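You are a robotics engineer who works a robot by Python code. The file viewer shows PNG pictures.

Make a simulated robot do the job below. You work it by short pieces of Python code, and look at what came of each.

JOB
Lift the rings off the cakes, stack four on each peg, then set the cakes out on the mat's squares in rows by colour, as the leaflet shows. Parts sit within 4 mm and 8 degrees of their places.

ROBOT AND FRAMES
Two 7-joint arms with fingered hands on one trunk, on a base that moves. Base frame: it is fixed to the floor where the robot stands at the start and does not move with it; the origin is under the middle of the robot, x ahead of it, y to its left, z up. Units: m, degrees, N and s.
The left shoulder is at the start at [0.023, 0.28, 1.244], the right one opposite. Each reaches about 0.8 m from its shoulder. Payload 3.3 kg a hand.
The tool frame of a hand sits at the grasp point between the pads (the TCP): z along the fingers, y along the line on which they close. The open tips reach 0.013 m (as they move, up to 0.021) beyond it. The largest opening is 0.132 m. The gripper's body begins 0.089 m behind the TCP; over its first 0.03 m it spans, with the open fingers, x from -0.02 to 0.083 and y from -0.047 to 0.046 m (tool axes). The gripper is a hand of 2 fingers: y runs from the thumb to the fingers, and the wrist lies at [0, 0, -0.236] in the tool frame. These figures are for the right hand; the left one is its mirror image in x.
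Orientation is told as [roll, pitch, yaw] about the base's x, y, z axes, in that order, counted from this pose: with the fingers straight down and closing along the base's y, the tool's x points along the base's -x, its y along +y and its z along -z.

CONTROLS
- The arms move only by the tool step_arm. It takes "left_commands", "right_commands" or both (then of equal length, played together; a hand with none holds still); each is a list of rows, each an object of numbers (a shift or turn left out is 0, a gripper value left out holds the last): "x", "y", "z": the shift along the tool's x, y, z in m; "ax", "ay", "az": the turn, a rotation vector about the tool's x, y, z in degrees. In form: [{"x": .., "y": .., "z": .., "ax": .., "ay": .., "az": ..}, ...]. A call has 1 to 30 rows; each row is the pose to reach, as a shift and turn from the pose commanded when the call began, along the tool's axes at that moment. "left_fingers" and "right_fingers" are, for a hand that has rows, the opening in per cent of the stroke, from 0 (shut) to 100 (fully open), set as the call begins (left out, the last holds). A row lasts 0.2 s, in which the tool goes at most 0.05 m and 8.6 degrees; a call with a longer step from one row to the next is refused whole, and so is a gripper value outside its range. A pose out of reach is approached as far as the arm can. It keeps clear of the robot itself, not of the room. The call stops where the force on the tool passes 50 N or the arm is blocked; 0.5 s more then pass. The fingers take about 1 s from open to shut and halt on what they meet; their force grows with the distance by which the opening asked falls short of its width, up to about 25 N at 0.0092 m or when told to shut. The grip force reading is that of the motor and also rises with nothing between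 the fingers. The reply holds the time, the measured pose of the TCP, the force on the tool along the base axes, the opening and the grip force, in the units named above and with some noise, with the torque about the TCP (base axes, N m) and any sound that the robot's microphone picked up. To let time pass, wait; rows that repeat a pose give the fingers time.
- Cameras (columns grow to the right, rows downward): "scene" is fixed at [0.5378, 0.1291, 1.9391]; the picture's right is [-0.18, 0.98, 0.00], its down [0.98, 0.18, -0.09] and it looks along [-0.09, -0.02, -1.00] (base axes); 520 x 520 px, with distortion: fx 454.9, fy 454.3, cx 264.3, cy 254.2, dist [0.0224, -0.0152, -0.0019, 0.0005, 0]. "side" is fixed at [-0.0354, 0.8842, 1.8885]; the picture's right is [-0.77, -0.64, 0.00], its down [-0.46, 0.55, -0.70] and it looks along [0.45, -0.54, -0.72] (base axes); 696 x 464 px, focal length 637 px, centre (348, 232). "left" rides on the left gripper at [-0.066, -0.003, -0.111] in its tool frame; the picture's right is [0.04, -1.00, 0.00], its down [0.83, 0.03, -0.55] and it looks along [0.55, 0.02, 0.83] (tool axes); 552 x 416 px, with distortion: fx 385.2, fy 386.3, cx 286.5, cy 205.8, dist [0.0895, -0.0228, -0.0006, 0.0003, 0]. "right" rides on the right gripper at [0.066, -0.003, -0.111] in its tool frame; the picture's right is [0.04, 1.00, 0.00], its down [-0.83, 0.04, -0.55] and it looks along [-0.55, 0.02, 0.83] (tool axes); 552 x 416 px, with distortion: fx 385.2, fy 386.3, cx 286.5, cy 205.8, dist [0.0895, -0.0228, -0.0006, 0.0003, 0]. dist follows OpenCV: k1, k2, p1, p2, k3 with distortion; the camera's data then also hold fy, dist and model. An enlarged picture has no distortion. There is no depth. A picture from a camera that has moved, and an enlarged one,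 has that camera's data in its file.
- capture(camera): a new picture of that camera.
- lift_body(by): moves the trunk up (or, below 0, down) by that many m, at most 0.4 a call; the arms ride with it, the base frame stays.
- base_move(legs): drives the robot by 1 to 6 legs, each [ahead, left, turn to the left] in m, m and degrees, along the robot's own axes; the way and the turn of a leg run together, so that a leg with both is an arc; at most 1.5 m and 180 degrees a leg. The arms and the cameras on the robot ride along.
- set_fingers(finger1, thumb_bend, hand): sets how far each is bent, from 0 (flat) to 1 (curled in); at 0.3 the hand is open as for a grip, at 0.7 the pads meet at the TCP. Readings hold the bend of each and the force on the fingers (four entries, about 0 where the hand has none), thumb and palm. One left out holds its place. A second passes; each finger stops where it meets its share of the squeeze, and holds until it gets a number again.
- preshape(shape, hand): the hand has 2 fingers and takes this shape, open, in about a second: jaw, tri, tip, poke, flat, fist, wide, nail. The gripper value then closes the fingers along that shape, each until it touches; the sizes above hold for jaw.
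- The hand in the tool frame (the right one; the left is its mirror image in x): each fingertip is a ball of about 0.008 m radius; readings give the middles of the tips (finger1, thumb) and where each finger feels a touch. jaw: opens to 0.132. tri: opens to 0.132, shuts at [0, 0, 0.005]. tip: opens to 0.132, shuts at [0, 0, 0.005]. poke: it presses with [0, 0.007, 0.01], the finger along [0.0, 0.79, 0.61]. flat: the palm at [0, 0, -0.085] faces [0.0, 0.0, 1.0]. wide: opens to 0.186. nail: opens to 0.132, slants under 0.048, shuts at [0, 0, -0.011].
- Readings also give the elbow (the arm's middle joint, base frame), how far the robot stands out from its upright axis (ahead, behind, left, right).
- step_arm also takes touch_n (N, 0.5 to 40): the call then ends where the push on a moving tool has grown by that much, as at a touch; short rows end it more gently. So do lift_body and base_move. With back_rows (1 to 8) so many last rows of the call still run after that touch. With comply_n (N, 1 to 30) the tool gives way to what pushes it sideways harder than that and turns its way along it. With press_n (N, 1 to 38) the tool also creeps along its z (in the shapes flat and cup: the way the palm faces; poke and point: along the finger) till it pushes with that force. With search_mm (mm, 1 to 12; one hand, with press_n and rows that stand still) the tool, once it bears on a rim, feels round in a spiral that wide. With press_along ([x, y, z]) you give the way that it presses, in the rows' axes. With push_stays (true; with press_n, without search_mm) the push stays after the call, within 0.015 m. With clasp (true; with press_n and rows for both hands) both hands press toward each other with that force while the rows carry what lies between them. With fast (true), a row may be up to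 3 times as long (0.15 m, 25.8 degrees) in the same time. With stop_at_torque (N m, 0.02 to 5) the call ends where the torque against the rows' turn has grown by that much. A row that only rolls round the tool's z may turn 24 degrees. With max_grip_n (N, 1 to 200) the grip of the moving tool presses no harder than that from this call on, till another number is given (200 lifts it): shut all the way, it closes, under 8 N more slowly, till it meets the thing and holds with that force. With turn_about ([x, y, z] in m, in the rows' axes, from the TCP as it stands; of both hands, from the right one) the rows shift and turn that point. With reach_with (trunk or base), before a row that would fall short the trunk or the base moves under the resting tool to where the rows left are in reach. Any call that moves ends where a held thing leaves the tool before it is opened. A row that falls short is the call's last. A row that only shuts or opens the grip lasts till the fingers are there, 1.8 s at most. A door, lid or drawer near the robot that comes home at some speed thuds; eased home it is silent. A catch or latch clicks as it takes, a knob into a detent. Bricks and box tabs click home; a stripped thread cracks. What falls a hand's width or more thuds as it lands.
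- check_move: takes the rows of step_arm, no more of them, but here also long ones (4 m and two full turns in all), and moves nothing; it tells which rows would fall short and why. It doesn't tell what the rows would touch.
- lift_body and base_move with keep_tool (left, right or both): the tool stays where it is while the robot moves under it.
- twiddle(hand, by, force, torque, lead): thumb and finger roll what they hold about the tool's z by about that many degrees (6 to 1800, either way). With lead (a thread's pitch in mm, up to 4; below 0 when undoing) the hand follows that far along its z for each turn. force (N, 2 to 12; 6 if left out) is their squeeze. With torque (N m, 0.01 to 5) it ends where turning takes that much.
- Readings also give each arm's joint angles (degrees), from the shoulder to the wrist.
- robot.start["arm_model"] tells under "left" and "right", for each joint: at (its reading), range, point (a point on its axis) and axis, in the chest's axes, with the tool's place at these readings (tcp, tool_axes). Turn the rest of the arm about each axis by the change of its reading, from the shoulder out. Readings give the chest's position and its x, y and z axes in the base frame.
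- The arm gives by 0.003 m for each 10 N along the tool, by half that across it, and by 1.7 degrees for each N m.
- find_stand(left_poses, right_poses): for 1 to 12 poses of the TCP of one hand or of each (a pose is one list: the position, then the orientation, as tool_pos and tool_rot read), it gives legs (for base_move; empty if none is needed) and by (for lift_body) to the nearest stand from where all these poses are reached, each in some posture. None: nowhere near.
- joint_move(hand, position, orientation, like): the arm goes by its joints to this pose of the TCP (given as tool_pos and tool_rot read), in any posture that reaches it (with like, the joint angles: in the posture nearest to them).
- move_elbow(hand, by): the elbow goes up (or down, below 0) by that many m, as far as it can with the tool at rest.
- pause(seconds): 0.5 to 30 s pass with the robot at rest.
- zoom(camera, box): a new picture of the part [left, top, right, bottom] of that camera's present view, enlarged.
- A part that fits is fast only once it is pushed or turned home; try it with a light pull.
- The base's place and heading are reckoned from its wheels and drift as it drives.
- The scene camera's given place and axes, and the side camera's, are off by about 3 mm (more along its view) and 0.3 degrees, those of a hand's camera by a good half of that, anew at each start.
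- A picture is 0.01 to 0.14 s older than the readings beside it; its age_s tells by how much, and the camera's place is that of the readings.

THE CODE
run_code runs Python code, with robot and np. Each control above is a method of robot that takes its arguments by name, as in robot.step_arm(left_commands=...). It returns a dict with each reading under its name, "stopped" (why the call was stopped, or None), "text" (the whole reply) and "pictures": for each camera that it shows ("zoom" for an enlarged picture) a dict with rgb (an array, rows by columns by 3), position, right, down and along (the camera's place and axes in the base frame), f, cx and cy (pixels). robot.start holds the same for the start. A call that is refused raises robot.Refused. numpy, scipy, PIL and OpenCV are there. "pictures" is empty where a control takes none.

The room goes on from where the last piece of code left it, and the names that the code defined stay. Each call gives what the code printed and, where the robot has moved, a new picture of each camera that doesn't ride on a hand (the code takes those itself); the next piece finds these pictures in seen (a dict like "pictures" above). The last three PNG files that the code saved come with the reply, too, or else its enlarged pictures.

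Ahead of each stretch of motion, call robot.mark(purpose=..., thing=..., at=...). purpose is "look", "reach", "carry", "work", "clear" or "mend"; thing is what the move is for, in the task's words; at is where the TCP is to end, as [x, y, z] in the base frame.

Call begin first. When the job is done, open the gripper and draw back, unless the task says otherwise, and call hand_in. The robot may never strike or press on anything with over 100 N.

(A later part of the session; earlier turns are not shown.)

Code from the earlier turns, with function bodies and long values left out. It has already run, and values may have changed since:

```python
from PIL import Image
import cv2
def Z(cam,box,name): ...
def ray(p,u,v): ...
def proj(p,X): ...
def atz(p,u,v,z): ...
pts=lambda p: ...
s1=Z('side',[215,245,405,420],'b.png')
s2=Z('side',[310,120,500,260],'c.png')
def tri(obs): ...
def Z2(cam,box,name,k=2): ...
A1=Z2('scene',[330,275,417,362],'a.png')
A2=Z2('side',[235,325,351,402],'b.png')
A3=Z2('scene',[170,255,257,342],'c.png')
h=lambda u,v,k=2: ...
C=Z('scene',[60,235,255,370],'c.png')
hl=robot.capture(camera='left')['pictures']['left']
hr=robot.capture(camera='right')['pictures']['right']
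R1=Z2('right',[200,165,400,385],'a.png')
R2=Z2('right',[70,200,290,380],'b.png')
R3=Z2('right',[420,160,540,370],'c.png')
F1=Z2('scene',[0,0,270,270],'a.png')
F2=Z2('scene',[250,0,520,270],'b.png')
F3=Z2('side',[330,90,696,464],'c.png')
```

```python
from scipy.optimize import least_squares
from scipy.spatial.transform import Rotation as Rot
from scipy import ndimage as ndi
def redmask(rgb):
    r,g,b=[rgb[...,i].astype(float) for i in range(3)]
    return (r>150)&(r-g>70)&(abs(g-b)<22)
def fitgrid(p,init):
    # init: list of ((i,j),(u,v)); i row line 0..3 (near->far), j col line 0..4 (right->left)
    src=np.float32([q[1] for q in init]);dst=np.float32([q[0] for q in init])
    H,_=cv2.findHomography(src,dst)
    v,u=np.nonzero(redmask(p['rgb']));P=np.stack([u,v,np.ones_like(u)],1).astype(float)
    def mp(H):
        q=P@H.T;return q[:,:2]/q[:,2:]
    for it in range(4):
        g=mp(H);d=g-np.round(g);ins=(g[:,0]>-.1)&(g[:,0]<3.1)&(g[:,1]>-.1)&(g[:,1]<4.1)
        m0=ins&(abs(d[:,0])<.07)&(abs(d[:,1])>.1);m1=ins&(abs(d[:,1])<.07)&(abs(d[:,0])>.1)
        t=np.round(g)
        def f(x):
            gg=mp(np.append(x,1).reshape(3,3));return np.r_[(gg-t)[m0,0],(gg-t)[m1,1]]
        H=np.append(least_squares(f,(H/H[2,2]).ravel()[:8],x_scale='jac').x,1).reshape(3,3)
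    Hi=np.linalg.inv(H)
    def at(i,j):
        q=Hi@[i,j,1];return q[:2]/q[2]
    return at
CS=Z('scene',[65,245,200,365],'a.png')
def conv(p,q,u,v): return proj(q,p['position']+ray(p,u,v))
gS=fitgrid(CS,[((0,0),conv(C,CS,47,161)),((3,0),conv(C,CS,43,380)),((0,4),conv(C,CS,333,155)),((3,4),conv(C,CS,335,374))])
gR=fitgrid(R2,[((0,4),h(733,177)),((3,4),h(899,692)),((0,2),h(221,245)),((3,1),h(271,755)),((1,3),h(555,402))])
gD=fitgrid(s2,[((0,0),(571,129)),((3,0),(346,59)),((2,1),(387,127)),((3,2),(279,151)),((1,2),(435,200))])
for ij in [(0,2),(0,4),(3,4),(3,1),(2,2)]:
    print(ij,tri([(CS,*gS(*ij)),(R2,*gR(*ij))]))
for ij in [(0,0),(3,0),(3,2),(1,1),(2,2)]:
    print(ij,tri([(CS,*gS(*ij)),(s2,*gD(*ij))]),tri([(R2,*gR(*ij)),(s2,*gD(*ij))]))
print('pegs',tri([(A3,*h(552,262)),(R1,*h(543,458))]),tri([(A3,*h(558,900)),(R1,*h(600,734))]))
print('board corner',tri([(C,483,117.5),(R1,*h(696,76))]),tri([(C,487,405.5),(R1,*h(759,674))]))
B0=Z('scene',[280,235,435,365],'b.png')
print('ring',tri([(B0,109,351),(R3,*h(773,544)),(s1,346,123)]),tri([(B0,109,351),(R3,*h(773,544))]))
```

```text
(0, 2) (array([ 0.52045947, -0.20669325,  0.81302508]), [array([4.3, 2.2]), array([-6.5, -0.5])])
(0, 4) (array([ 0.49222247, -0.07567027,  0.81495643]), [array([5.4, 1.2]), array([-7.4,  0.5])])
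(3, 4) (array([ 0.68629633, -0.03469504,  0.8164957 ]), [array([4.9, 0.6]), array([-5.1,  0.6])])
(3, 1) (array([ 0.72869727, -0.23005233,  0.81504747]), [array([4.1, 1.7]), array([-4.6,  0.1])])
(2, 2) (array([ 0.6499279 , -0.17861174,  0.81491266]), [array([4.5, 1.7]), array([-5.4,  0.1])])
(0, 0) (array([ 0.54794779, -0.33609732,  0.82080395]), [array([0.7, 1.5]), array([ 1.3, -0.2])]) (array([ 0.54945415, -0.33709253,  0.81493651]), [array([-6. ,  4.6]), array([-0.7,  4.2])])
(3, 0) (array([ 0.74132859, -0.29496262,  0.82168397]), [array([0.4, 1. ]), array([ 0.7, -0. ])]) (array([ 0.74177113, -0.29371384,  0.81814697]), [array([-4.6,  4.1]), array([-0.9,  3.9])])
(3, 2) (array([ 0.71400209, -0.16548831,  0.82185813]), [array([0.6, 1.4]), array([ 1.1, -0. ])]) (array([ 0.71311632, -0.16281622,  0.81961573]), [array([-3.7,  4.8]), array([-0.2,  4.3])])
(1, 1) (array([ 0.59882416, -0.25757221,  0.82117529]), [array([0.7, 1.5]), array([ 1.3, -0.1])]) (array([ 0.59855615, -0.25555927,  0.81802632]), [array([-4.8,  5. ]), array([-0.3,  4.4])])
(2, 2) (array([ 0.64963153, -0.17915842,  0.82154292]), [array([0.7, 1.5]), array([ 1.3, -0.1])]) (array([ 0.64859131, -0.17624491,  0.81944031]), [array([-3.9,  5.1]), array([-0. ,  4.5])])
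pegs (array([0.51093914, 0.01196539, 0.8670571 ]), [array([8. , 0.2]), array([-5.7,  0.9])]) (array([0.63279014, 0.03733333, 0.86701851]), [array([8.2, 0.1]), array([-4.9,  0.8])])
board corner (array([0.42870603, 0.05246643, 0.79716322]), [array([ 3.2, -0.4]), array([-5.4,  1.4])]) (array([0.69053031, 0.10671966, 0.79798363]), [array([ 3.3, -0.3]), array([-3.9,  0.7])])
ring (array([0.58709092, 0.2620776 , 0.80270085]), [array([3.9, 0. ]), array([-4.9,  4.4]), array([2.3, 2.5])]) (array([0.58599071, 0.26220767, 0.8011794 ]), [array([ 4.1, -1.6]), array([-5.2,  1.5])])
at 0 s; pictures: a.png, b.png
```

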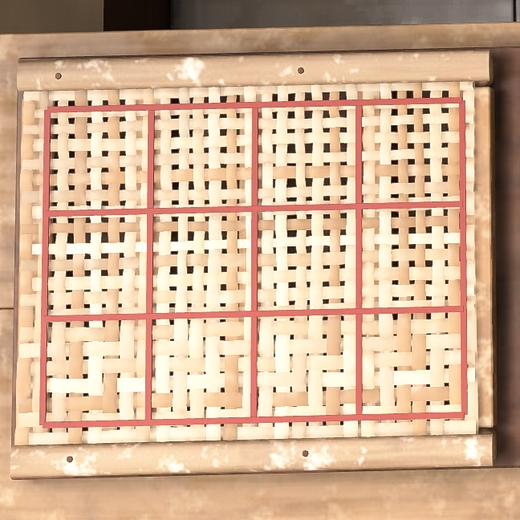

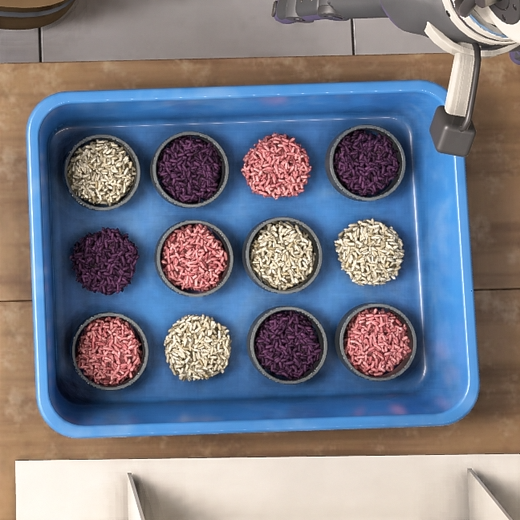

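```python
np.set_printoptions(precision=4,suppress=True,linewidth=160)
print('table front', atz(F1,*h(124,952),0.785), atz(F2,*h(847,912),0.785), tri([(F2,*h(847,912))]+[(F3,*h(847,912))])[0] if 0 else '')
print('table corner tri', tri([(F1,*h(124,952)),(s2,680,96)]))
print('right wall', atz(F1,*h(421,940),0), atz(F1,*h(421,300),0))
print('back wall', atz(F2,*h(370,295),0), atz(F2,*h(1000,290),0), atz(F2,*h(715,308),0))
print('bin base front', atz(F1,*h(625,560),0), 'pedal',atz(F1,*h(586,604),0.03),atz(F1,*h(669,604),0.03), 'bin left',atz(F1,*h(712,525),0))
print('base corners z=.2', [atz(F1,*h(*q),0.2) for q in [(708,740),(800,820)]],[atz(F2,*h(*q),0.2) for q in [(130,862),(230,790),(285,470)]])
print('sill', tri([(F1,*h(85,545)),(F3,*h(1180,150))]))
print('cabinet bottom', tri([(hr,0,0),(F3,0,0)])[0] if 0 else '', atz(F3,*h(640,925),0), atz(F3,*h(822,570),0))
Lf=Z('scene',[280,380,520,450],'a.png')
print('leaflet top right(robot)',tri([(Lf,25,252),(F3,*h(335,200))]))
print('leaflet base',tri([(Lf,10,165),(F3,*h(300,383))]),tri([(Lf,377,160),(F3,*h(110,783))]))
print('gusset',tri([(Lf,85,173),(F3,*h(336,481))]))
print('tray',tri([(B0,466,408),(s1,119,300)]))
```

```text
table front [ 0.5223 -0.4739  0.785 ] [0.2904 0.614  0.785 ] 
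table corner tri (array([ 0.5226, -0.4751,  0.782 ]), [array([0.1, 0.3]), array([ 0.6, -0.1])])
right wall [ 0.4379 -0.5634  0.    ] [-0.285  -0.7235  0.    ]
back wall [-0.4838  0.3038  0.    ] [-0.6233  1.0135  0.    ] [-0.5416  0.6952  0.    ]
bin base front [-0.0278 -0.4301  0.    ] pedal [ 0.0382 -0.4537  0.03  ] [ 0.0211 -0.363   0.03  ] bin left [-0.086  -0.3415  0.    ]
base corners z=.2 [array([ 0.1972, -0.2522,  0.2   ]), array([ 0.26  , -0.1453,  0.2   ])] [array([0.2473, 0.1497, 0.2   ]), array([0.1572, 0.2349, 0.2   ]), array([-0.179 ,  0.2319,  0.2   ])]
sill (array([ 0.2727, -0.5166,  0.8748]), [array([-4. , -6.5]), array([-4.4,  1.4])])
cabinet bottom  [0.4064 0.1364 0.    ] [ 0.5239 -0.4667  0.    ]
leaflet top right(robot) (array([0.721 , 0.2173, 1.0472]), [array([1.1, 2.3]), array([1.3, 0.2])])
leaflet base (array([0.7073, 0.2356, 0.8497]), [array([24. , 38.3]), array([26.6,  1.2])]) (array([0.5988, 0.6177, 0.7921]), [array([1.2, 2. ]), array([1.5, 0.2])])
gusset (array([0.6747, 0.2937, 0.7938]), [array([1.2, 2.4]), array([1.6, 0.2])])
tray (array([0.5805, 0.5106, 0.8444]), [array([2. , 3.4]), array([3.5, 0.5])])
at 0 s; pictures: a.png
```

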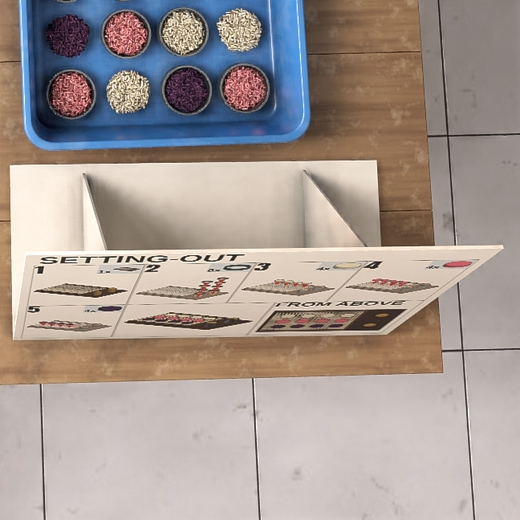

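```python
TH=np.radians(12.03)
U=np.array([np.cos(TH),np.sin(TH),0]);V=np.array([-np.sin(TH),np.cos(TH),0])
def W(u,v,z): return u*U+v*V+np.array([0,0,z])
def UV(X): return np.array([X@U,X@V,X[2]])
ext=[(0.63,0.33,0.803),(0.4975,0.33,0.803),(0.63,0.134,0.803),(0.4975,0.134,0.803),(0.63,-0.409,0.83),(0.4985,-0.409,0.83),(0.63,-0.209,0.83),(0.4985,-0.209,0.83),(0.63,0.33,0.90),(0.63,-0.409,0.90),(0.502,-0.095,0.9)]
for hand in ['left','right']:
  for yaw in [57,-33,147,-123]:
    poses=[list(map(float,W(*e)))+[0,0,yaw] for e in ext]
    try:
        r=robot.find_stand(**{hand+'_poses':poses}); print(hand,yaw,r['text'] if isinstance(r,dict) else r)
    except Exception as e: print(hand,yaw,e)
```

```text
left 57 legs: [[0.0, 0.075, 0.0], [0.0, 0.0, -90.0]]
by: -0.1
left -33 legs: [[0.0, 0.075, 0.0], [0.0, 0.0, -90.0]]
by: -0.1
left 147 legs: [[0.0, 0.075, 0.0], [0.0, 0.0, -90.0]]
by: -0.1
left -123 legs: [[0.0, 0.075, 0.0], [0.0, 0.0, -90.0]]
by: -0.1
right 57 legs: [[0.0, 0.0, 90.0]]
by: -0.1
right -33 legs: [[0.0, 0.0, 90.0]]
by: -0.1
right 147 legs: [[0.0, 0.0, 90.0]]
by: -0.1
right -123 legs: [[0.0, 0.0, 90.0]]
by: -0.1
at 0 s; pictures: scene, side
```

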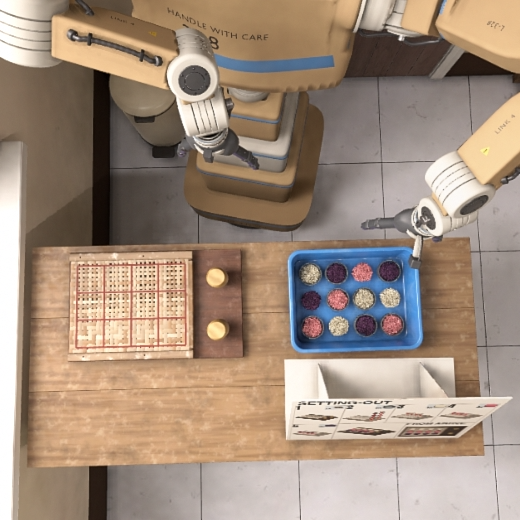

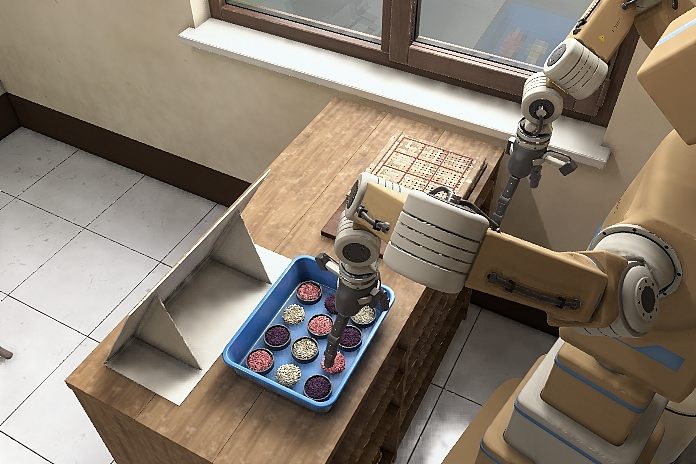

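```python
AM=robot.start['arm_model']
def fk(q,hand='right',full=False):
    m=AM[hand];R=np.eye(3);t=np.zeros(3);pts=[];axs=[]
    for i in range(7):
        a=np.array(m['axis'][i]);a=a/np.linalg.norm(a);p=np.array(m['point'][i])
        pts.append(R@p+t);axs.append(R@a)
        Ri=Rot.from_rotvec(a*np.radians(q[i]-m['at'][i])).as_matrix()
        t=t+R@(p-Ri@p);R=R@Ri
    P=R@np.array(m['tcp'])+t;T=R@np.array(m['tool_axes']).T
    return (P,T,np.array(pts),np.array(axs)) if full else (P,T)
R0=np.diag([-1.,1,-1])
def Rtool(rpy): return Rot.from_euler('xyz',rpy,degrees=True).as_matrix()@R0
def Rz(d): return Rot.from_euler('z',d,degrees=True).as_matrix()
def ik(P,T,q0,hand='right',n=60,center=0.0):
    q=np.array(q0,float);rg=np.array(AM[hand]['range']);mid=rg.mean(1);hw=(rg[:,1]-rg[:,0])/2
    for it in range(n):
        p,t,pts,axs=fk(q,hand,True)
        e=np.r_[P-p,0.25*Rot.from_matrix(T@t.T).as_rotvec()]
        J=np.vstack([np.cross(axs,p-pts).T,0.25*axs.T])
        Ji=J.T@np.linalg.inv(J@J.T+1e-4*np.eye(6))
        dq=Ji@e
        if center and it<n-10: dq+=(np.eye(7)-Ji@J)@(-center*((q-mid)/hw)**5)
        s=np.abs(dq).max()
        if s>0.3:dq*=0.3/s
        q=np.clip(q+np.degrees(dq),rg[:,0]+1,rg[:,1]-1)
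        if np.linalg.norm(e)<2e-4 and not center:break
    p,t=fk(q,hand)
    return q,np.linalg.norm(P-p)+0.25*np.linalg.norm(Rot.from_matrix(T@t.T).as_rotvec()),np.min(np.minimum(q-rg[:,0],rg[:,1]-q))
CH=np.array(robot.start['chest axes']).T
print(CH@fk(AM['right']['at'])[0]+robot.start['chest position'],robot.start['right_tool_pos'])
def tochest(X,T,stand):
    u,v,hd,dz=stand  # heading in base frame
    Rb=Rz(hd);o=W(u,v,0)+Rb@np.array([0.009,0,1.2436+dz]);Rc=Rb@Rot.from_euler('y',1.03,degrees=True).as_matrix()
    return Rc.T@(X-o),Rc.T@T
rng=np.random.default_rng(0)
rg=np.array(AM['right']['range'])
stand=(0.07,0.10,12+60,-0.1)
for e in [ext[0],ext[3],ext[10],ext[7],ext[4]]:
    P,T=tochest(W(*e),Rtool([0,0,57]),stand);sol=[]
    for k in range(14):
        q,er,mg=ik(P,T,rng.uniform(rg[:,0],rg[:,1]),center=0.3)
        if er<0.002: sol.append(np.r_[q,mg,fk(q,full=True)[2][3]*100])
    print(e,P);
    if sol: print(np.unique(np.round(np.array(sol)/4)*4,axis=0).astype(int))
```

```text
[ 0.28   -0.0076  1.0527] [0.2839, -0.0052, 1.0518]
(0.63, 0.33, 0.803) [ 0.4764 -0.3697 -0.3321]
[[  96   32 -116   60  -72   16   44   12   28  -40    0]
 [ 100   -8  128   68   60   24  136   16   32  -28    4]]
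(0.4975, 0.134, 0.803) [ 0.2405 -0.3531 -0.3363]
[[ -52  132   20  140  -44   -8   88    4   20  -48   12]
 [ 100   64 -116  140  -76   -8   88    4   16  -52    0]
 [ 100   64 -112  140  -76   -8   88    4   16  -52    0]
 [ 112  -20  132  140   52   -8   88    4   28  -20    8]]
(0.502, -0.095, 0.9) [ 0.0427 -0.4716 -0.2429]
(0.4985, -0.209, 0.83) [-0.0564 -0.5256 -0.3147]
[[ -24  128 -112  136   40    0    0    8    8  -52   16]
 [ -20  128 -112  136   36    0    0    8    4  -52   16]
 [   4  136 -116  136   16    0   -4    8    0  -52   20]
 [  12  136 -116  136    4    0   -4    8   -4  -48   20]
 [ 132   56   76  136   60    0    0    8   12  -56    8]]
(0.63, -0.409, 0.83) [-0.1638 -0.7396 -0.3166]
[[  56  124 -124   60  -40   44  -36   20  -12  -52    8]]
at 0 s; pictures: none, as the robot has not moved
```

```python
def mkstand(th,us,vs,dz):
    t=np.radians(th);return (us-0.2825*np.sin(t)-0.025*np.cos(t),vs+0.2825*np.cos(t)-0.025*np.sin(t),th+12.03,dz)
path=[(0.4975,0.134,0.90),(0.4975,0.134,0.80),(0.56,0.23,0.88),(0.63,0.33,0.88),(0.63,0.33,0.80),(0.58,0.2,0.88),(0.53,0.05,0.90),(0.502,-0.095,0.90),(0.502,-0.095,0.81),(0.4985,-0.209,0.89),(0.4985,-0.209,0.83),(0.56,-0.3,0.86),(0.63,-0.409,0.86),(0.63,-0.409,0.83)]
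import time
def evalstand(stand,verbose=False,yaw=57):
    q=np.array(AM['right']['at']);out=[]
    for e in path:
        P,T=tochest(W(*e),Rtool([0,0,yaw]),stand)
        q,er,mg=ik(P,T,q,n=30,center=0.3);out.append((er,mg,q[3]))
        if verbose: print(e,np.round(q),round(er,4),round(mg),fk(q,full=True)[2][3])
    o=np.array(out);return o[:,0].max().round(4),o[:,1].min().round(),o[:,2].min().round(),o[:,2].max().round()
t0=time.time()
for th,us in [(45,0.255),(50,0.255),(50,0.27),(55,0.285)]:
    for dz in [-0.05,-0.1,-0.15,-0.2]:
        s=mkstand(th,us,-0.04,dz);print(th,us,dz,np.round(s,3),evalstand(s))
print(time.time()-t0)
evalstand(mkstand(50,0.26,-0.04,-0.13),True)
```

```text
45 0.255 -0.05 [ 0.038  0.142 57.03  -0.05 ] (np.float64(0.1451), np.float64(1.0), np.float64(21.0), np.float64(137.0))
45 0.255 -0.1 [ 0.038  0.142 57.03  -0.1  ] (np.float64(0.0896), np.float64(1.0), np.float64(25.0), np.float64(138.0))
45 0.255 -0.15 [ 0.038  0.142 57.03  -0.15 ] (np.float64(0.9823), np.float64(1.0), np.float64(29.0), np.float64(143.0))
45 0.255 -0.2 [ 0.038  0.142 57.03  -0.2  ] (np.float64(0.9182), np.float64(1.0), np.float64(3.0), np.float64(143.0))
50 0.255 -0.05 [ 0.023  0.122 62.03  -0.05 ] (np.float64(0.1414), np.float64(1.0), np.float64(21.0), np.float64(137.0))
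50 0.255 -0.1 [ 0.023  0.122 62.03  -0.1  ] (np.float64(0.0997), np.float64(1.0), np.float64(25.0), np.float64(138.0))
50 0.255 -0.15 [ 0.023  0.122 62.03  -0.15 ] (np.float64(1.1002), np.float64(1.0), np.float64(3.0), np.float64(143.0))
50 0.255 -0.2 [ 0.023  0.122 62.03  -0.2  ] (np.float64(1.1118), np.float64(1.0), np.float64(3.0), np.float64(143.0))
50 0.27 -0.05 [ 0.038  0.122 62.03  -0.05 ] (np.float64(0.0515), np.float64(1.0), np.float64(23.0), np.float64(140.0))
50 0.27 -0.1 [ 0.038  0.122 62.03  -0.1  ] (np.float64(0.0359), np.float64(1.0), np.float64(29.0), np.float64(142.0))
50 0.27 -0.15 [ 0.038  0.122 62.03  -0.15 ] (np.float64(1.0885), np.float64(1.0), np.float64(3.0), np.float64(143.0))
50 0.27 -0.2 [ 0.038  0.122 62.03  -0.2  ] (np.float64(1.0638), np.float64(1.0), np.float64(19.0), np.float64(143.0))
55 0.285 -0.05 [ 0.039  0.102 67.03  -0.05 ] (np.float64(0.0527), np.float64(1.0), np.float64(26.0), np.float64(143.0))
55 0.285 -0.1 [ 0.039  0.102 67.03  -0.1  ] (np.float64(0.0954), np.float64(1.0), np.float64(31.0), np.float64(143.0))
55 0.285 -0.15 [ 0.039  0.102 67.03  -0.15 ] (np.float64(0.987), np.float64(1.0), np.float64(3.0), np.float64(143.0))
55 0.285 -0.2 [ 0.039  0.102 67.03  -0.2  ] (np.float64(1.118), np.float64(1.0), np.float64(3.0), np.float64(143.0))
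3.6957693099975586
(0.4975, 0.134, 0.9) [ 132.   55. -122.  126.  -80.   20.   72.] 0.0 4 [ 0.1647 -0.5065  0.1157]
(0.4975, 0.134, 0.8) [ 109.   57. -117.  124.  -75.    2.   70.] 0.0 9 [ 0.1909 -0.5124  0.0465]
(0.56, 0.23, 0.88) [ 120.   37. -123.   92.  -75.   22.   56.] 0.0 9 [ 0.2365 -0.4406  0.1098]
(0.63, 0.33, 0.88) [ 108.    5. -146.   33.  -62.   62.   40.] 0.1051 1 [ 0.3002 -0.2922  0.069 ]
(0.63, 0.33, 0.8) [  97.    6. -146.   28.  -58.   54.   41.] 0.0467 1 [ 0.308  -0.2949  0.0116]
(0.58, 0.2, 0.88) [ 121.   43. -124.   93.  -77.   21.   51.] 0.0 7 [ 0.2203 -0.4636  0.1055]
(0.53, 0.05, 0.9) [ 152.   70. -140.  129.  -83.   20.   56.] 0.0309 1 [ 0.0892 -0.5498  0.0942]
(0.502, -0.095, 0.9) [137.  52.  56. 143. -83. 114. 114.] 0.6734 1 [ 0.1141 -0.5271  0.1273]
(0.502, -0.095, 0.81) [ 26.  63.  88.  58. -13. 114. 171.] 1.0318 1 [ 0.0643 -0.555  -0.0945]
(0.4985, -0.209, 0.89) [ 10.  81.  92.   3.   0. 114. 171.] 1.135 1 [ 0.0181 -0.5745 -0.0191]
(0.4985, -0.209, 0.83) [ -0.  71.  90.   3.   0. 114. 171.] 1.1593 1 [ 0.0158 -0.5674 -0.0662]
(0.56, -0.3, 0.86) [-11.  69.  90.   3.   0. 114. 166.] 1.0682 1 [ 0.0017 -0.5639 -0.0787]
(0.63, -0.409, 0.86) [-25.  68.  89.   3.   0. 114. 154.] 1.0273 1 [-0.0185 -0.5627 -0.0767]
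(0.63, -0.409, 0.83) [-48.  66.  84.   3.   1. 114. 126.] 0.9557 1 [-0.0491 -0.5606 -0.0634]
at 0 s; pictures: none, as the robot has not moved
```

```python
def rowsfor(P0,T0,wps):
    out=[]
    for P,T in wps:
        d=T0.T@(P-P0);a=np.degrees(Rot.from_matrix(T0.T@T).as_rotvec())
        out.append(dict(x=float(d[0]),y=float(d[1]),z=float(d[2]),ax=float(a[0]),ay=float(a[1]),az=float(a[2])))
    return out
P0=np.array(robot.start['right_tool_pos']);T0=Rtool(robot.start['right_tool_rot'])
def virt(stand,e,yaw=57):
    u,v,hd,dz=stand
    return Rz(-hd)@(W(*e)-W(u,v,0))-[0,0,dz]+np.array([-0.0017,0.0026,0]),Rtool([0,0,yaw-hd])
def chk(stand,path,yaw=57):
    return robot.check_move(right_commands=rowsfor(P0,T0,[virt(stand,e,yaw) for e in path]))
r=chk(mkstand(50,0.26,-0.04,-0.1),path);print(r)
```

```text
{'stopped': None, 'text': 'right hand would fall short: row 4, 5, 8, 9, 10, 11, 12, 13, 14 (row 4: joint 3 at its end (1 is at the shoulder); short by 0.006 m and 0.0 degrees; another posture of the arm reaches the last pose; with reach_with the robot looks for a place from which the rows are in reach)\nright fingertips at the last pose, as now bent (base frame): [[-0.016, -0.728, 0.924], [-0.029, -0.876, 0.924]]', 'right hand would fall short': 'row 4, 5, 8, 9, 10, 11, 12, 13, 14 (row 4: joint 3 at its end (1 is at the shoulder); short by 0.006 m and 0.0 degrees; another posture of the arm reaches the last pose; with reach_with the robot looks for a place from which the rows are in reach)', 'right fingertips at the last pose, as now bent (base frame)': [[-0.016, -0.728, 0.924], [-0.029, -0.876, 0.924]], 'pictures': {}}
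at 0 s; pictures: scene, side
```

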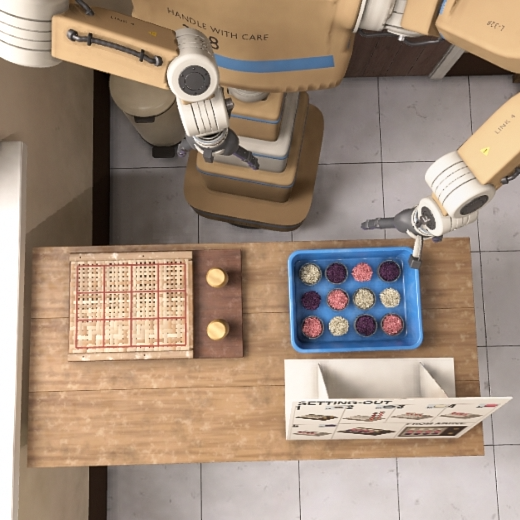

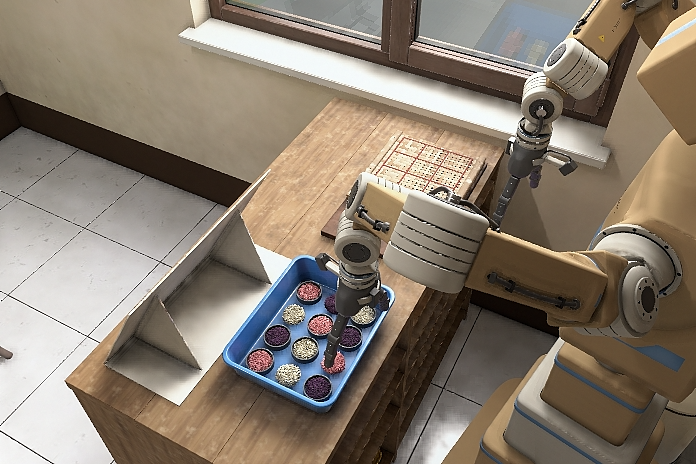

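```python
def rotv(a,deg):
    return Rot.from_rotvec(np.radians(np.atleast_1d(deg))[:,None]*a[None,:]).as_matrix()
class Arm:
    def __init__(s,hand):
        m=AM[hand];s.at=np.array(m['at']);s.rg=np.array(m['range']);s.p=np.array(m['point']);a=np.array(m['axis']);s.a=a/np.linalg.norm(a,axis=1)[:,None]
        s.S=s.p[1];s.T=np.array(m['tool_axes']).T;s.z=s.T[:,2];s.tcp=np.array(m['tcp']);s.W=s.p[5];s.off=s.T.T@(s.W-s.tcp)
        s.q5=np.arange(-84,84.1,3.);s.q4=np.arange(2,144.1,2.)
        R5=rotv(s.a[4],s.q5-s.at[4]);s.R5=R5;s.W5=R5@(s.W-s.p[4])+s.p[4]
        R4=rotv(s.a[3],s.q4-s.at[3]);s.D=np.linalg.norm(np.einsum('aij,bj->bai',R4,s.W5-s.p[3])+s.p[3]-s.S,axis=2)
        a1,a2,a3=s.a[:3];a2=a2-a1*(a1@a2);a2/=np.linalg.norm(a2);a3=a3-a2*(a2@a3);a3/=np.linalg.norm(a3);s.dav=np.array([a1,a2,a3])
        s.lam=np.degrees(np.arctan2(np.cross(a3,a1)@a2,a3@a1))
    def all(s,P,T):
        w=P+T@s.off-s.S;d=np.linalg.norm(w);z=T[:,2]
        ok=(s.D[:,0]>d)&(s.D[:,-1]<d);i=np.nonzero(ok)[0]
        if len(i)==0:return np.zeros((0,11))
        q4=np.array([np.interp(d,s.D[k,::-1],s.q4[::-1]) for k in i]);q5=s.q5[i]
        R4=rotv(s.a[3],q4-s.at[3]);R45=R4@s.R5[i]
        wl=np.einsum('bij,bj->bi',R4,s.W5[i]-s.p[3])+s.p[3]-s.S
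        w6=np.einsum('bji,bj->bi',R45,wl);a=s.a[5];zp=s.z-a*(a@s.z)
        A=w6@zp;B=w6@np.cross(a,zp);Cc=w@z-(w6@a)*(a@s.z);M=np.hypot(A,B);g=abs(Cc)<M
        out=[]
        for sg in (1,-1):
            d6=np.degrees(np.arctan2(B,A)+sg*np.arccos(np.clip(Cc/M,-1,1)));q6=(d6+s.at[5]+180)%360-180
            R456=R45@rotv(a,d6);zl=R456@s.z
            def fr(x,y):
                x=x/np.linalg.norm(x,axis=-1,keepdims=True);n=np.cross(x,y);n/=np.linalg.norm(n,axis=-1,keepdims=True);return np.stack([x,n,np.cross(x,n)],-1)
            Rs=fr(w,z)@np.swapaxes(fr(wl,zl),1,2)
            R7=np.swapaxes(Rs@R456,1,2)@T@s.T.T;q7=(np.degrees(Rot.from_matrix(R7).as_rotvec()@s.a[6])+s.at[6]+180)%360-180
            a1,a2,a3=s.dav;t3=Rs@a3;c=np.degrees(np.arccos(np.clip(t3@a1,-1,1)))
            E=Rs@(s.p[3]-s.S)+s.S
            for s2_ in (1,-1):
                d2=s.lam+s2_*c;R2_=rotv(a2,d2);m=R2_@a3
                d1=np.degrees(np.arctan2(np.cross(m,t3)@a1,(m*t3).sum(1)-(m@a1)*(t3@a1)))
                R3_=np.swapaxes(rotv(a1,d1)@R2_,1,2)@Rs;d3=np.degrees(Rot.from_matrix(R3_).as_rotvec()@a3)
                q=np.stack([(d1+s.at[0]-52+180)%360-180+52,(d2+s.at[1]-62+180)%360-180+62,(d3+s.at[2]+180)%360-180,q4,q5,q6,q7],1)
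                mg=np.minimum(q-s.rg[:,0],s.rg[:,1]-q).min(1)
                k=g&(mg>=0);out.append(np.c_[q,mg,E][k])
        return np.vstack(out)
AR=Arm('right');AL=Arm('left')
stand=mkstand(50,0.26,-0.04,-0.1)
def show(stand,path,arm=AR,yaw=57):
  for e in path:
    P,T=tochest(W(*e),Rtool([0,0,yaw]),stand);S=arm.all(P,T);print(e,len(S),P)
    for lab,m in [('J3<0',S[:,2]<0),('J3>0',S[:,2]>0)]:
        s_=S[m]
        if len(s_):
            s_=s_[np.argsort(s_[:,0])]
            print('   ',lab,'n',len(s_),s_[0,:7].round(),s_[-1,:7].round(),'best',s_[s_[:,7].argmax(),:8].round())
P,T=tochest(W(*path[0]),Rtool([0,0,57]),stand);S=AR.all(P,T);print(P,fk(S[0,:7])[0],fk(S[-1,:7])[0])
show(stand,path)
```

```text
[ 0.3063 -0.3526 -0.2381] [ 0.3063 -0.3526 -0.2381] [ 0.3064 -0.3526 -0.2381]
(0.4975, 0.134, 0.9) 31 [ 0.3063 -0.3526 -0.2381]
    J3<0 n 9 [ 119.   57. -111.  126.  -84.   14.   72.] [ 141.   47. -145.  127.  -60.   17.   74.] best [ 135.   52. -134.  127.  -69.   16.   73.   13.]
    J3>0 n 22 [-61. 123.  69. 126. -84.  14.  72.] [141. -14. 145. 128.  33.  19.  86.] best [-43. 130.  42. 127. -66.  16.  73.  17.]
(0.4975, 0.134, 0.8) 29 [ 0.3081 -0.3526 -0.3381]
    J3<0 n 12 [ 87.  59. -95. 120. -84.  -6.  66.] [ 121.   46. -147.  123.  -51.    1.   71.] best [ 110.   54. -127.  122.  -66.   -2.   69.   18.]
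    J3>0 n 17 [-65. 129.  44. 122. -60.  -1.  70.] [120. -13. 145. 123.  36.   3.  88.] best [-56. 138.  27. 123. -45.   2.  73.   9.]
(0.56, 0.23, 0.88) 28 [ 0.4203 -0.3388 -0.2561]
    J3<0 n 12 [ 107.   41. -107.   89.  -84.   12.   52.] [ 127.   30. -147.   96.  -51.   27.   65.] best [ 120.   36. -131.   93.  -66.   22.   59.   16.]
    J3>0 n 16 [-64. 142.  57.  92. -72.  19.  56.] [127. -12. 147.  98.  39.  30. 104.] best [124. -16. 139.  96.  48.  28. 108.   7.]
(0.63, 0.33, 0.88) 8 [ 0.5419 -0.3281 -0.2539]
    J3<0 n 4 [  70.    5.  -20.   38.   54. -115. -134.] [  74.    2.  -18.   27.   63. -111. -143.] best [  74.    2.  -18.   27.   63. -111. -143.    4.]
    J3>0 n 4 [  70.    5.   23.   38.  -54. -115.  -46.] [  74.    7.   21.   27.  -63. -111.  -37.] best [  74.    7.   21.   27.  -63. -111.  -37.    4.]
(0.63, 0.33, 0.8) 37 [ 0.5434 -0.3281 -0.3339]
    J3<0 n 15 [  56.    4.   -1.   47.   12. -103.  -99.] [  68.   -1.   -2.   24.   54.  -92. -137.] best [  68.   -1.   -2.   24.   54.  -92. -137.   22.]
    J3>0 n 22 [  56.    4.    3.   48.    0. -104.  -90.] [ 68.  10.   6.  24. -54. -92. -43.] best [ 68.  10.   6.  24. -54. -92. -43.  22.]
(0.58, 0.2, 0.88) 37 [ 0.4102 -0.3734 -0.2563]
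    J3<0 n 10 [ 108.   46. -109.   90.  -84.   12.   48.] [ 127.   37. -144.   96.  -57.   25.   58.] best [ 120.   42. -130.   94.  -69.   20.   53.   15.]
    J3>0 n 27 [-64. 136.  58.  93. -75.  17.  51.] [128.  -7. 146.  99.  36.  30.  97.] best [124. -12. 136.  98.  48.  27. 102.  11.]
(0.53, 0.05, 0.9) 47 [ 0.2628 -0.4315 -0.2389]
    J3<0 n 8 [-18. 145. -11. 131. -30.  18.  60.] [ 149.   70. -145.  129.  -81.   14.   56.] best [-16. 134.  -2. 130. -45.  18.  59.  13.]
    J3>0 n 39 [-35. 108.  41. 129. -84.  14.  56.] [151.  10. 147. 131.   9.  19.  64.] best [-21. 117.  18. 130. -69.  16.  57.  14.]
(0.502, -0.095, 0.9) 51 [ 0.1338 -0.5032 -0.2412]
    J3<0 n 21 [  5. 146. -52. 139. -24.  14.  33.] [ 58. 117. -52. 140. -84.  15.  34.] best [ 11. 142. -50. 139. -33.  14.  33.   5.]
    J3>0 n 30 [105.  12.  79. 140.  84.  15.  31.] [170.  25. 121. 139.  -3.  14.  32.] best [164.  21. 118. 139.   6.  14.  32.   5.]
(0.502, -0.095, 0.81) 70 [ 0.1354 -0.5032 -0.3312]
    J3<0 n 35 [-40. 146. -56. 135.  18.  -4.  33.] [ 90. 110. -98. 134. -84.  -6.  29.] best [ 64. 110. -81. 135. -72.  -5.  29.   9.]
    J3>0 n 35 [ 91.  15.  98. 134.  84.  -6.  36.] [169.  50. 129. 135. -18.  -4.  31.] best [100.  17. 104. 135.  72.  -5.  35.   9.]
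(0.4985, -0.209, 0.89) 61 [ 0.0444 -0.5738 -0.2528]
    J3<0 n 36 [ -65.  144. -101.  127.   75.   13.   18.] [ 72. 134. -74. 127. -84.  12.   1.] best [ 60. 136. -74. 127. -72.  14.   1.  11.]
    J3>0 n 25 [107.  37.  77. 127.  84.  12.  19.] [168.  32.  93. 129.  12.  18.  11.] best [123.  35.  81. 128.  66.  14.  17.  16.]
(0.4985, -0.209, 0.83) 76 [ 0.0455 -0.5738 -0.3128]
    J3<0 n 50 [-65. 139. -86. 125.  63.   4.  19.] [ 86. 131. -91. 124. -84.  -0.  -2.] best [ 66. 131. -89. 125. -66.   3.  -0.  16.]
    J3>0 n 26 [ 95.  40.  92. 124.  84.  -0.  22.] [167.  44.  97. 127.   9.   8.  11.] best [115.  41.  94. 125.  63.   4.  19.  19.]
(0.56, -0.3, 0.86) 77 [ 0.0148 -0.6794 -0.2834]
    J3<0 n 54 [-64. 126. -97.  93.  75.  13.  35.] [ 77. 126. -84.  91. -84.   8. -30.] best [-46. 128. -96.  97.  57.  21.  28.  19.]
    J3>0 n 23 [106.  55.  84.  91.  84.   8.  38.] [168.  49.  87. 101.  18.  29.  12.] best [140.  52.  84.  98.  51.  23.  26.  30.]
(0.63, -0.409, 0.86) 91 [-0.0237 -0.8031 -0.2841]
    J3<0 n 55 [   6.  107. -116.   48.   36.   55.   28.] [ 170.  120.  -89.   51.   27. -113.  160.] best [ 28. 107. -94.  43. -45.  55. -35.  39.]
    J3>0 n 36 [ -24.   70.  131.   26.  -63. -106. -126.] [  -3.   72.   79.   26.   63. -106.  127.] best [  -3.   72.   79.   26.   63. -106.  127.    9.]
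(0.63, -0.409, 0.83) 79 [-0.0232 -0.8031 -0.3141]
    J3<0 n 45 [   8.  103. -119.   45.   36.   53.   29.] [ 170.  118.  -64.   40.  -45. -107. -144.] best [  34.  105. -101.   44.  -39.   53.  -31.   42.]
    J3>0 n 34 [ -24.   68.  125.   25.  -60.  -99. -128.] [  1.  70.  81.  25.  60. -99. 128.] best [  1.  70.  81.  25.  60. -99. 128.  16.]
at 0 s; pictures: none, as the robot has not moved
```

```python
keys=[(0.4975,0.134,0.90),(0.4975,0.134,0.80),(0.4975,0.33,0.88),(0.4975,0.33,0.80),(0.63,0.33,0.88),(0.63,0.33,0.80),(0.54,0.0,0.90),(0.502,-0.095,0.90),(0.502,-0.095,0.81),(0.4985,-0.209,0.88),(0.4985,-0.409,0.83),(0.63,-0.409,0.86),(0.63,-0.409,0.83)]
def famB(S): return S[(S[:,1]>92)&(S[:,5]>-40)&(S[:,2]<70)]
def score(stand):
    o=[]
    for e in keys:
        S=famB(AR.all(*tochest(W(*e),Rtool([0,0,57]),stand)));o.append(S[:,7].max() if len(S) else -1)
    return np.array(o).round().astype(int)
res=[]
for th in [55,62,70,78]:
  for us in [0.24,0.255,0.27,0.285]:
    for vs in [-0.05,-0.03,-0.01]:
      for dz in [-0.04,-0.08,-0.12,-0.16,-0.2]:
        s=mkstand(th,us,vs,dz);o=score(s);res.append((o.min(),th,us,vs,dz,o))
for th in [55,62,70,78]:
    rr=sorted([r for r in res if r[1]==th],key=lambda r:(-r[0],-np.sort(r[5])[:4].sum()))
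    for r in rr[:6]:print(r)
```

```text
(np.int64(-1), 55, 0.24, -0.05, -0.04, array([17,  3, -1, -1, -1, -1, 21, 12, 21, 17, 24, 21, -1]))
(np.int64(-1), 55, 0.24, -0.05, -0.08, array([19,  9, -1, -1, -1, -1, 20, 10, 16, 13, 22, 38, 26]))
(np.int64(-1), 55, 0.24, -0.05, -0.12, array([18, 15, -1, -1, -1, -1, 20,  9, 12, 10, 21, 38, 40]))
(np.int64(-1), 55, 0.24, -0.05, -0.16, array([15, 19, -1, -1, -1, -1, 18, 11, 10,  6, 20, 36, 37]))
(np.int64(-1), 55, 0.24, -0.05, -0.2, array([12, 18, -1, -1, -1, -1, 15,  9,  9,  3, 17, 33, 35]))
(np.int64(-1), 55, 0.24, -0.03, -0.04, array([20,  4, -1, -1, -1, -1, 21, 13, 22, 15, 20, -1, -1]))
(np.int64(-1), 62, 0.255, -0.01, -0.16, array([15, 15,  2,  0, -1, -1, 15,  6,  9, 12, 11, 17, 13]))
(np.int64(-1), 62, 0.27, -0.01, -0.16, array([12, 11,  1,  1, -1, -1, 12,  5,  5, 12,  9, 23, 19]))
(np.int64(-1), 62, 0.24, -0.01, -0.2, array([15, 17, -1,  2, -1, -1, 12,  3, 12,  8, 11,  9,  8]))
(np.int64(-1), 62, 0.255, -0.01, -0.2, array([15, 14, -1,  2, -1, -1, 12,  3,  8,  8, 10, 20, 19]))
(np.int64(-1), 62, 0.27, -0.01, -0.12, array([10, 14,  2, -1, -1, -1, 11,  4,  7, 15, 11, 18, 11]))
(np.int64(-1), 62, 0.285, -0.01, -0.16, array([ 8,  8,  1,  0, -1, -1,  8,  2,  2, 12,  8, 28, 24]))
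(np.int64(0), 70, 0.285, -0.01, -0.16, array([ 8,  8,  6,  5,  1,  2,  8,  0,  2, 13,  2, 18, 16]))
(np.int64(-1), 70, 0.27, -0.01, -0.12, array([10, 14,  8,  3,  1, -1, 11,  3,  7, 19,  4,  8,  3]))
(np.int64(-1), 70, 0.285, -0.01, -0.12, array([ 7, 11,  8,  3,  3, -1,  6,  0,  4, 16,  3, 15, 10]))
(np.int64(-1), 70, 0.24, -0.03, -0.16, array([18, 21,  3,  3, -1, -1, 15,  5, 11, 13,  7, 13,  9]))
(np.int64(-1), 70, 0.255, -0.03, -0.16, array([18, 18,  3,  3, -1, -1, 15,  3,  7, 13,  5, 19, 16]))
(np.int64(-1), 70, 0.27, -0.03, -0.16, array([15, 14,  3,  3, -1, -1, 12,  3,  4, 14,  4, 24, 22]))
(np.int64(-1), 78, 0.27, -0.01, -0.16, array([12, 11, 12, 11,  5,  6,  9,  5,  5,  8, -1,  5,  3]))
(np.int64(-1), 78, 0.285, -0.01, -0.16, array([ 8,  8, 11, 11,  8,  8,  8,  2,  2,  7, -1, 11, 10]))
(np.int64(-1), 78, 0.285, -0.01, -0.12, array([ 7, 11, 13,  8,  9,  4,  6,  1,  4, 10, -1,  9,  5]))
(np.int64(-1), 78, 0.285, -0.01, -0.2, array([11,  7,  8, 13,  3,  9,  5,  2,  1,  3, -1, 11, 11]))
(np.int64(-1), 78, 0.255, -0.03, -0.12, array([17, 20, 10,  5,  2, -1, 15,  4,  9, 17,  0,  7,  3]))
(np.int64(-1), 78, 0.27, -0.01, -0.2, array([14, 10,  8, 14,  0,  7,  6,  1,  4,  4, -1,  6,  6]))
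at 0 s; pictures: none, as the robot has not moved
```

```python
fams={'A':lambda S:S[(S[:,1]<88)&(S[:,5]>-40)&(S[:,2]<0)],'B':famB,'C':lambda S:S[(S[:,1]<88)&(S[:,5]>-40)&(S[:,2]>0)],'down':lambda S:S[(S[:,5]<=-40)]}
azs=list(range(30,-151,-10));rs=[0.22,0.26,0.30,0.35,0.40,0.44,0.47,0.50,0.52]
for dzs in [-0.24,-0.32]:
    tab={k:np.zeros((len(rs),len(azs)),int) for k in fams}
    for i,r in enumerate(rs):
        for j,az in enumerate(azs):
            P=AR.S+np.array([r*np.cos(np.radians(az)),r*np.sin(np.radians(az)),dzs])
            S=AR.all(P,Rtool([0,0,np.clip(az+30,-60,30)]))
            for k,f in fams.items():
                s_=f(S);tab[k][i,j]=round(s_[:,7].max()) if len(s_) else -1
    for k in fams:
        print('dz',dzs,k,'\n     ',' '.join('%4d'%a for a in azs))
        for i,r in enumerate(rs):print('%.2f '%r,' '.join('%4s'%(a if a>=0 else '.') for a in tab[k][i]))
```

```text
.    .    .    .    .    .    .
0.26     8    8    8    8    8    8    3    .    .    .    .    .    .    .    .    .    .    .    .
0.30    18   18   18   18   15    9    3    .    .    .    .    .    .    .    .    .    .    .    .
0.35    28   24   21   18   15   11    6    .    .    .    .    .    .    .    .    .    .    .    .
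0.40    24   24   21   18   15   12    6    1    .    .    .    .    .    .    .    .    .    .    .
0.44    18   21   19   17   15   12    8    3    .    .    .    .    .    .    .    .    .    .    .
0.47    12   19   18   15   12   10    8    4    0    .    .    .    .    .    .    .    .    .    .
0.50     3   12   12   11    9    7    6    3    0    .    .    .    .    .    .    .    .    .    .
0.52     .    1    .    .    .    .    .    .    .    .    .    .    .    .    .    .    .    .    .
dz -0.24 B 
        30   20   10    0  -10  -20  -30  -40  -50  -60  -70  -80  -90 -100 -110 -120 -130 -140 -150
0.22     .    .    .    .    .    .    .    .    .    .    .    .    .    .    .    .    .    .    .
0.26     .    .    2    8    8    8    8    8    8    8    8    8    4    8    8    8    2    .    .
0.30     .    .    .    8   15   18   18   18   18   18   18   13    7   13   18   11    2    .    .
0.35     .    .    .    4   11   17   21   24   24   24   21   17   11   17   20   10    2    .    .
0.40     .    .    .    .    6   13   18   22   24   25   24   21   16   21   18   10    3    .    .
0.44     .    .    .    .    0    7   15   20   24   27   27   25   21   25   18   10    3    .    .
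0.47     .    .    .    .    .    2    9   17   23   27   28   28   25   27   19   11    4    .    .
0.50     .    .    .    .    .    .    3   10   17   26   30   32   31   28   21   14    7    0    .
0.52     .    .    .    .    .    .    .    6   13   21   30   35   36   33   28   21   13    6    .
dz -0.24 C 
        30   20   10    0  -10  -20  -30  -40  -50  -60  -70  -80  -90 -100 -110 -120 -130 -140 -150
0.22     .    .    .    .    .    .    .    .    .    .    .    .    .    .    .    .    .    .    .
0.26     .    .    .    .    2    7    8    8    8    8    8    8    8    8    8    8    8    .    .
0.30     .    .    .    .    4   10   17   18   18   18   18   18   18   18   18   18    6    .    .
0.35     .    .    .    .    5   12   20   28   31   31   31   31   30   26   21   12    .    .    .
0.40     .    .    .    1    9   16   23   30   33   38   36   32   27   22   15    3    .    .    .
0.44     .    .    .    4   12   20   24   27   31   36   35   30   25   18    6    .    .    .    .
0.47     .    .    .    8   16   20   22   25   29   33   35   29   21   11    .    .    .    .    .
0.50     .    .    6   12   13   15   18   21   24   29   35   27   13    .    .    .    .    .    .
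0.52     .    .    .    .    .    1    4    9   14   21   32   23    .    .    .    .    .    .    .
dz -0.24 down 
        30   20   10    0  -10  -20  -30  -40  -50  -60  -70  -80  -90 -100 -110 -120 -130 -140 -150
0.22     .    .    .    .    .    .    .    .    .    .    .    .    .    .    .    .    .    .    .
0.26     .    .    .    .    .    .    .    .    .    .    .    .    .    .    .    .    .    .    .
0.30     .    .    .    .    .    .    .    .    .    .    .    .    .    .    .    .    .    .    .
0.35     .    .    .    .    .    .    .    .    .    .    .    .    .    .    .    .    .    .    .
0.40     .    .    .    .    .    .    .    .    .    .    .    .    .    .    .    .    .    .    .
0.44     .    .    .    .    .    .    .    .    .    .    .    .    .    .    .    .    .    .    .
0.47     .    .    .    .    .    .    .    .    .    .    .    .    .    .    .    .    .    .    .
0.50     .    .    .    .    .    .    .    .    .    .    .    .    .    .    .    .    .    .    .
0.52     .    .    .    .    .    .    .    .    .    .    .    .    .    .    .    .    .    .    .
dz -0.32 A 
        30   20   10    0  -10  -20  -30  -40  -50  -60  -70  -80  -90 -100 -110 -120 -130 -140 -150
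0.22     2    2    1    1    1    1    1    .    .    .    .    .    .    .    .    .    .    .    .
0.26    11   11   11   11   11   11    9    0    .    .    .    .    .    .    .    .    .    .    .
0.30    21   21   21   21   18   15   10    3    .    .    .    .    .    .    .    .    .    .    .
0.35    27   24   22   21   18   15   12    6    .    .    .    .    .    .    .    .    .    .    .
0.40    23   24   22   21   18   17   15   10    3    .    .    .    .    .    .    .    .    .    .
0.44    18   23   21   20   18   17   15   12    9    0    .    .    .    .    .    .    .    .    .
0.47    12   21   20   18   18   16   15   12   10    6    .    .    .    .    .    .    .    .    .
0.50     3   13   16   15   15   15   13   12   12    9    6    .    .    .    .    .    .    .    .
0.52     .    2    1    .    .    .    .    .    .    .    .    .    .    .    .    .    .    .    .
dz -0.32 B 
        30   20   10    0  -10  -20  -30  -40  -50  -60  -70  -80  -90 -100 -110 -120 -130 -140 -150
0.22     .    .    .    1    1    2    2    2    2    2    2    2    2    2    2    2    2    .    .
0.26     .    .    .    4   10   11   11   11   11   11   11   11   11   11   11   11    9    .    .
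0.30     .    .    .    2    9   16   21   21   21   21   21   21   14   21   21   21    6    .    .
0.35     .    .    .    .    6   12   20   30   32   33   30   25   17   24   30   16    3    .    .
0.40     .    .    .    .    1    8   14   22   32   33   33   30   23   30   25   12    3    .    .
0.44     .    .    .    .    .    3    9   16   25   34   36   34   29   34   21   12    4    .    .
0.47     .    .    .    .    .    .    4   10   16   28   37   37   33   33   22   13    5    .    .
0.50     .    .    .    .    .    .    .    3    7   15   30   41   39   33   25   17    9    .    .
0.52     .    .    .    .    .    .    .    .    0    7   18   41   44   31   17   10    7    5    .
dz -0.32 C 
        30   20   10    0  -10  -20  -30  -40  -50  -60  -70  -80  -90 -100 -110 -120 -130 -140 -150
0.22     .    .    .    .    1    2    2    2    2    2    2    2    2    2    2    1    1    .    .
0.26     .    .    .    .    2   10   11   11   11   11   11   11   11   11   11   11   11    .    .
0.30     .    .    .    .    3   11   18   21   21   21   21   21   21   21   21   21    9    .    .
0.35     .    .    .    .    5   13   20   28   30   33   34   34   34   32   26   17    .    .    .
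0.40     .    .    .    1    8   16   24   27   30   33   37   39   36   30   21    9    .    .    .
0.44     .    .    .    4   12   20   24   26   27   30   35   39   33   26   15    .    .    .    .
0.47     .    .    .    7   16   21   22   24   26   28   33   39   31   21    .    .    .    .    .
0.50     .    .    6   14   17   18   18   20   21   24   28   37   27    .    .    .    .    .    .
0.52     .    .    .    0    1    2    3    5    7   10   17   31   11    .    .    .    .    .    .
dz -0.32 down 
        30   20   10    0  -10  -20  -30  -40  -50  -60  -70  -80  -90 -100 -110 -120 -130 -140 -150
0.22     .    .    .    .    .    .    .    .    .    .    .    .    .    .    .    .    .    .    .
0.26     .    .    .    .    .    .    .    .    .    .    .    .    .    .    .    .    .    .    .
0.30     .    .    .    .    .    .    .    .    .    .    .    .    .    .    .    .    .    .    .
0.35     .    .    .    .    .    .    .    .    .    .    .    .    .    .    .    .    .    .    .
0.40     .    .    .    .    .    .    .    .    .    .    .    .    .    .    .    .    .    .    .
0.44     .    .    .    .    .    .    .    .    .    .    .    .    .    .    .    .    .    .    .
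0.47     .    .    .    .    .    .    .    .    .    .    .    .    .    .    .    .    .    .    .
0.50     1    6    6    6    6    6    6    6    6    6    6    6    6    6    6    6    6    6    3
0.52     .    9   15   15   15   15   15   15   15   15   15   15   15   15   15   15   15    8    .
at 0 s; pictures: none, as the robot has not moved
```

```python
tu=[0.4975,0.563,0.6285];tv=[0.134,0.2,0.265,0.33];mu=[0.4985,0.5645,0.6305];mv=[-0.409,-0.342,-0.2755,-0.209]
def cellsT(l): return [(tu[r],tv[c],z) for r,c in l for z in (0.80,0.88)]
def cellsM(l): return [(mu[r],mv[c],z) for r,c in l for z in (0.83,0.86)]
pegs=[(0.502,-0.095,0.895),(0.502,-0.095,0.81),(0.627,-0.095,0.895)]
setL=cellsT([(0,3),(2,3),(0,0)])+cellsM([(0,2),(2,2)])+pegs
setR=cellsT([(0,1),(2,1)])+cellsM([(0,0),(2,0)])+[(0.56,-0.095,0.895)]
def score2(stand,keys,f=famB):
    o=[]
    for e in keys:
        S=f(AR.all(*tochest(W(*e),Rtool([0,0,57]),stand)));o.append(S[:,7].max() if len(S) else -1)
        if o[-1]<4: return None
    return np.array(o).round().astype(int)
t0=time.time()
for nm,st,vss in [('L',setL,[0.0,0.02,0.04,0.06,0.08]),('R',setR,[-0.13,-0.11,-0.09,-0.07,-0.05])]:
  for fam in 'BC':
    res=[]
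    for th in [50,56,62,68,74,80]:
      for us in [0.22,0.235,0.25,0.265,0.28]:
        for vs in vss:
          for dz in [-0.08,-0.12,-0.16]:
            s=mkstand(th,us,vs,dz);o=score2(s,st,fams[fam])
            if o is not None:res.append((int(o.min()),th,us,vs,dz,np.round(s[:2],3),o))
    print(nm,fam)
    for r in sorted(res,key=lambda r:(-r[0],-np.sort(r[6])[:4].sum()))[:7]:print('  ',*r)
print(time.time()-t0)
```

```text
L B
   10 68 0.22 0.08 -0.16 [-0.051  0.163] [18 15 11 11 15 14 11 10 17 21 11 19 18]
   9 68 0.235 0.08 -0.16 [-0.036  0.163] [19 15 12 12 11 10 10  9 23 27 11 19 16]
   9 68 0.235 0.06 -0.16 [-0.036  0.143] [15 14  9  9 12 12 11 10 29 27  9 15 15]
   8 68 0.235 0.08 -0.12 [-0.036  0.163] [15 18  8 14 14 10 11 10 15 22 15 22 20]
   8 68 0.25 0.06 -0.16 [-0.021  0.143] [15 14 10 11  8  8  9  8 24 23  9 16 13]
   7 62 0.22 0.08 -0.16 [-0.041  0.191] [14 13  7  7 15 14 16 14 28 33  8 14 19]
   7 68 0.25 0.06 -0.12 [-0.021  0.143] [12 16  7 12 11  7 11 10 27 25 12 19 16]
L C
   11 68 0.25 0.0 -0.08 [-0.021  0.083] [14 13 17 18 21 15 20 18 16 12 11 17 33]
   9 62 0.235 0.02 -0.08 [-0.026  0.131] [11 10 17 17 22 16 22 20 13  9 16 22 34]
   9 62 0.25 0.02 -0.08 [-0.011  0.131] [ 9  9 20 18 19 12 21 19 18 15 13 19 34]
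   9 62 0.25 0.02 -0.12 [-0.011  0.131] [ 9  9 19 18 15 11 18 16 13  9 12 15 30]
   8 68 0.25 0.0 -0.12 [-0.021  0.083] [13 13 18 16 17 14 16 15 12  8 10 13 30]
   8 62 0.25 0.0 -0.08 [-0.011  0.111] [ 9  8 17 16 20 14 24 22 24 21 11 17 36]
   8 62 0.25 0.0 -0.12 [-0.011  0.111] [ 9  8 17 15 17 13 21 19 20 15 10 13 32]
R B
   10 62 0.25 -0.05 -0.16 [-0.011  0.061] [14 13 10 10 13 12 32 30 14]
   10 62 0.265 -0.05 -0.16 [0.004 0.061] [14 13 11 11 11 10 28 27 13]
   10 68 0.22 -0.05 -0.16 [-0.051  0.033] [18 15 11 11 11 10 14 19 14]
   9 62 0.28 -0.05 -0.16 [0.019 0.061] [13 13 12 12 10  9 24 23 12]
   9 62 0.28 -0.07 -0.16 [0.019 0.041] [10 11  9  9 11 10 23 21 14]
   9 68 0.235 -0.07 -0.16 [-0.036  0.013] [15 14  9  9 11  9 30 28 14]
   8 62 0.235 -0.05 -0.16 [-0.026  0.061] [14 13  8  9 14 13 32 34 15]
R C
   12 68 0.25 -0.13 -0.08 [-0.021 -0.047] [14 13 17 18 18 16 15 12 22]
   11 68 0.265 -0.13 -0.08 [-0.006 -0.047] [12 11 20 19 18 15 18 14 18]
   9 62 0.25 -0.11 -0.08 [-0.011  0.001] [ 9  9 20 18 21 18 18 12 21]
   9 68 0.28 -0.13 -0.08 [ 0.009 -0.047] [ 9  9 21 21 18 15 18 15 14]
   9 68 0.265 -0.13 -0.12 [-0.006 -0.047] [11 11 20 18 15 12 12  9 18]
   9 68 0.28 -0.13 -0.12 [ 0.009 -0.047] [ 9  9 21 20 15 12 15 12 14]
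   9 68 0.28 -0.11 -0.08 [ 0.009 -0.027] [10  9 22 21 12 10 12  9 14]
39.227872371673584
at 0 s; pictures: none, as the robot has not moved
```

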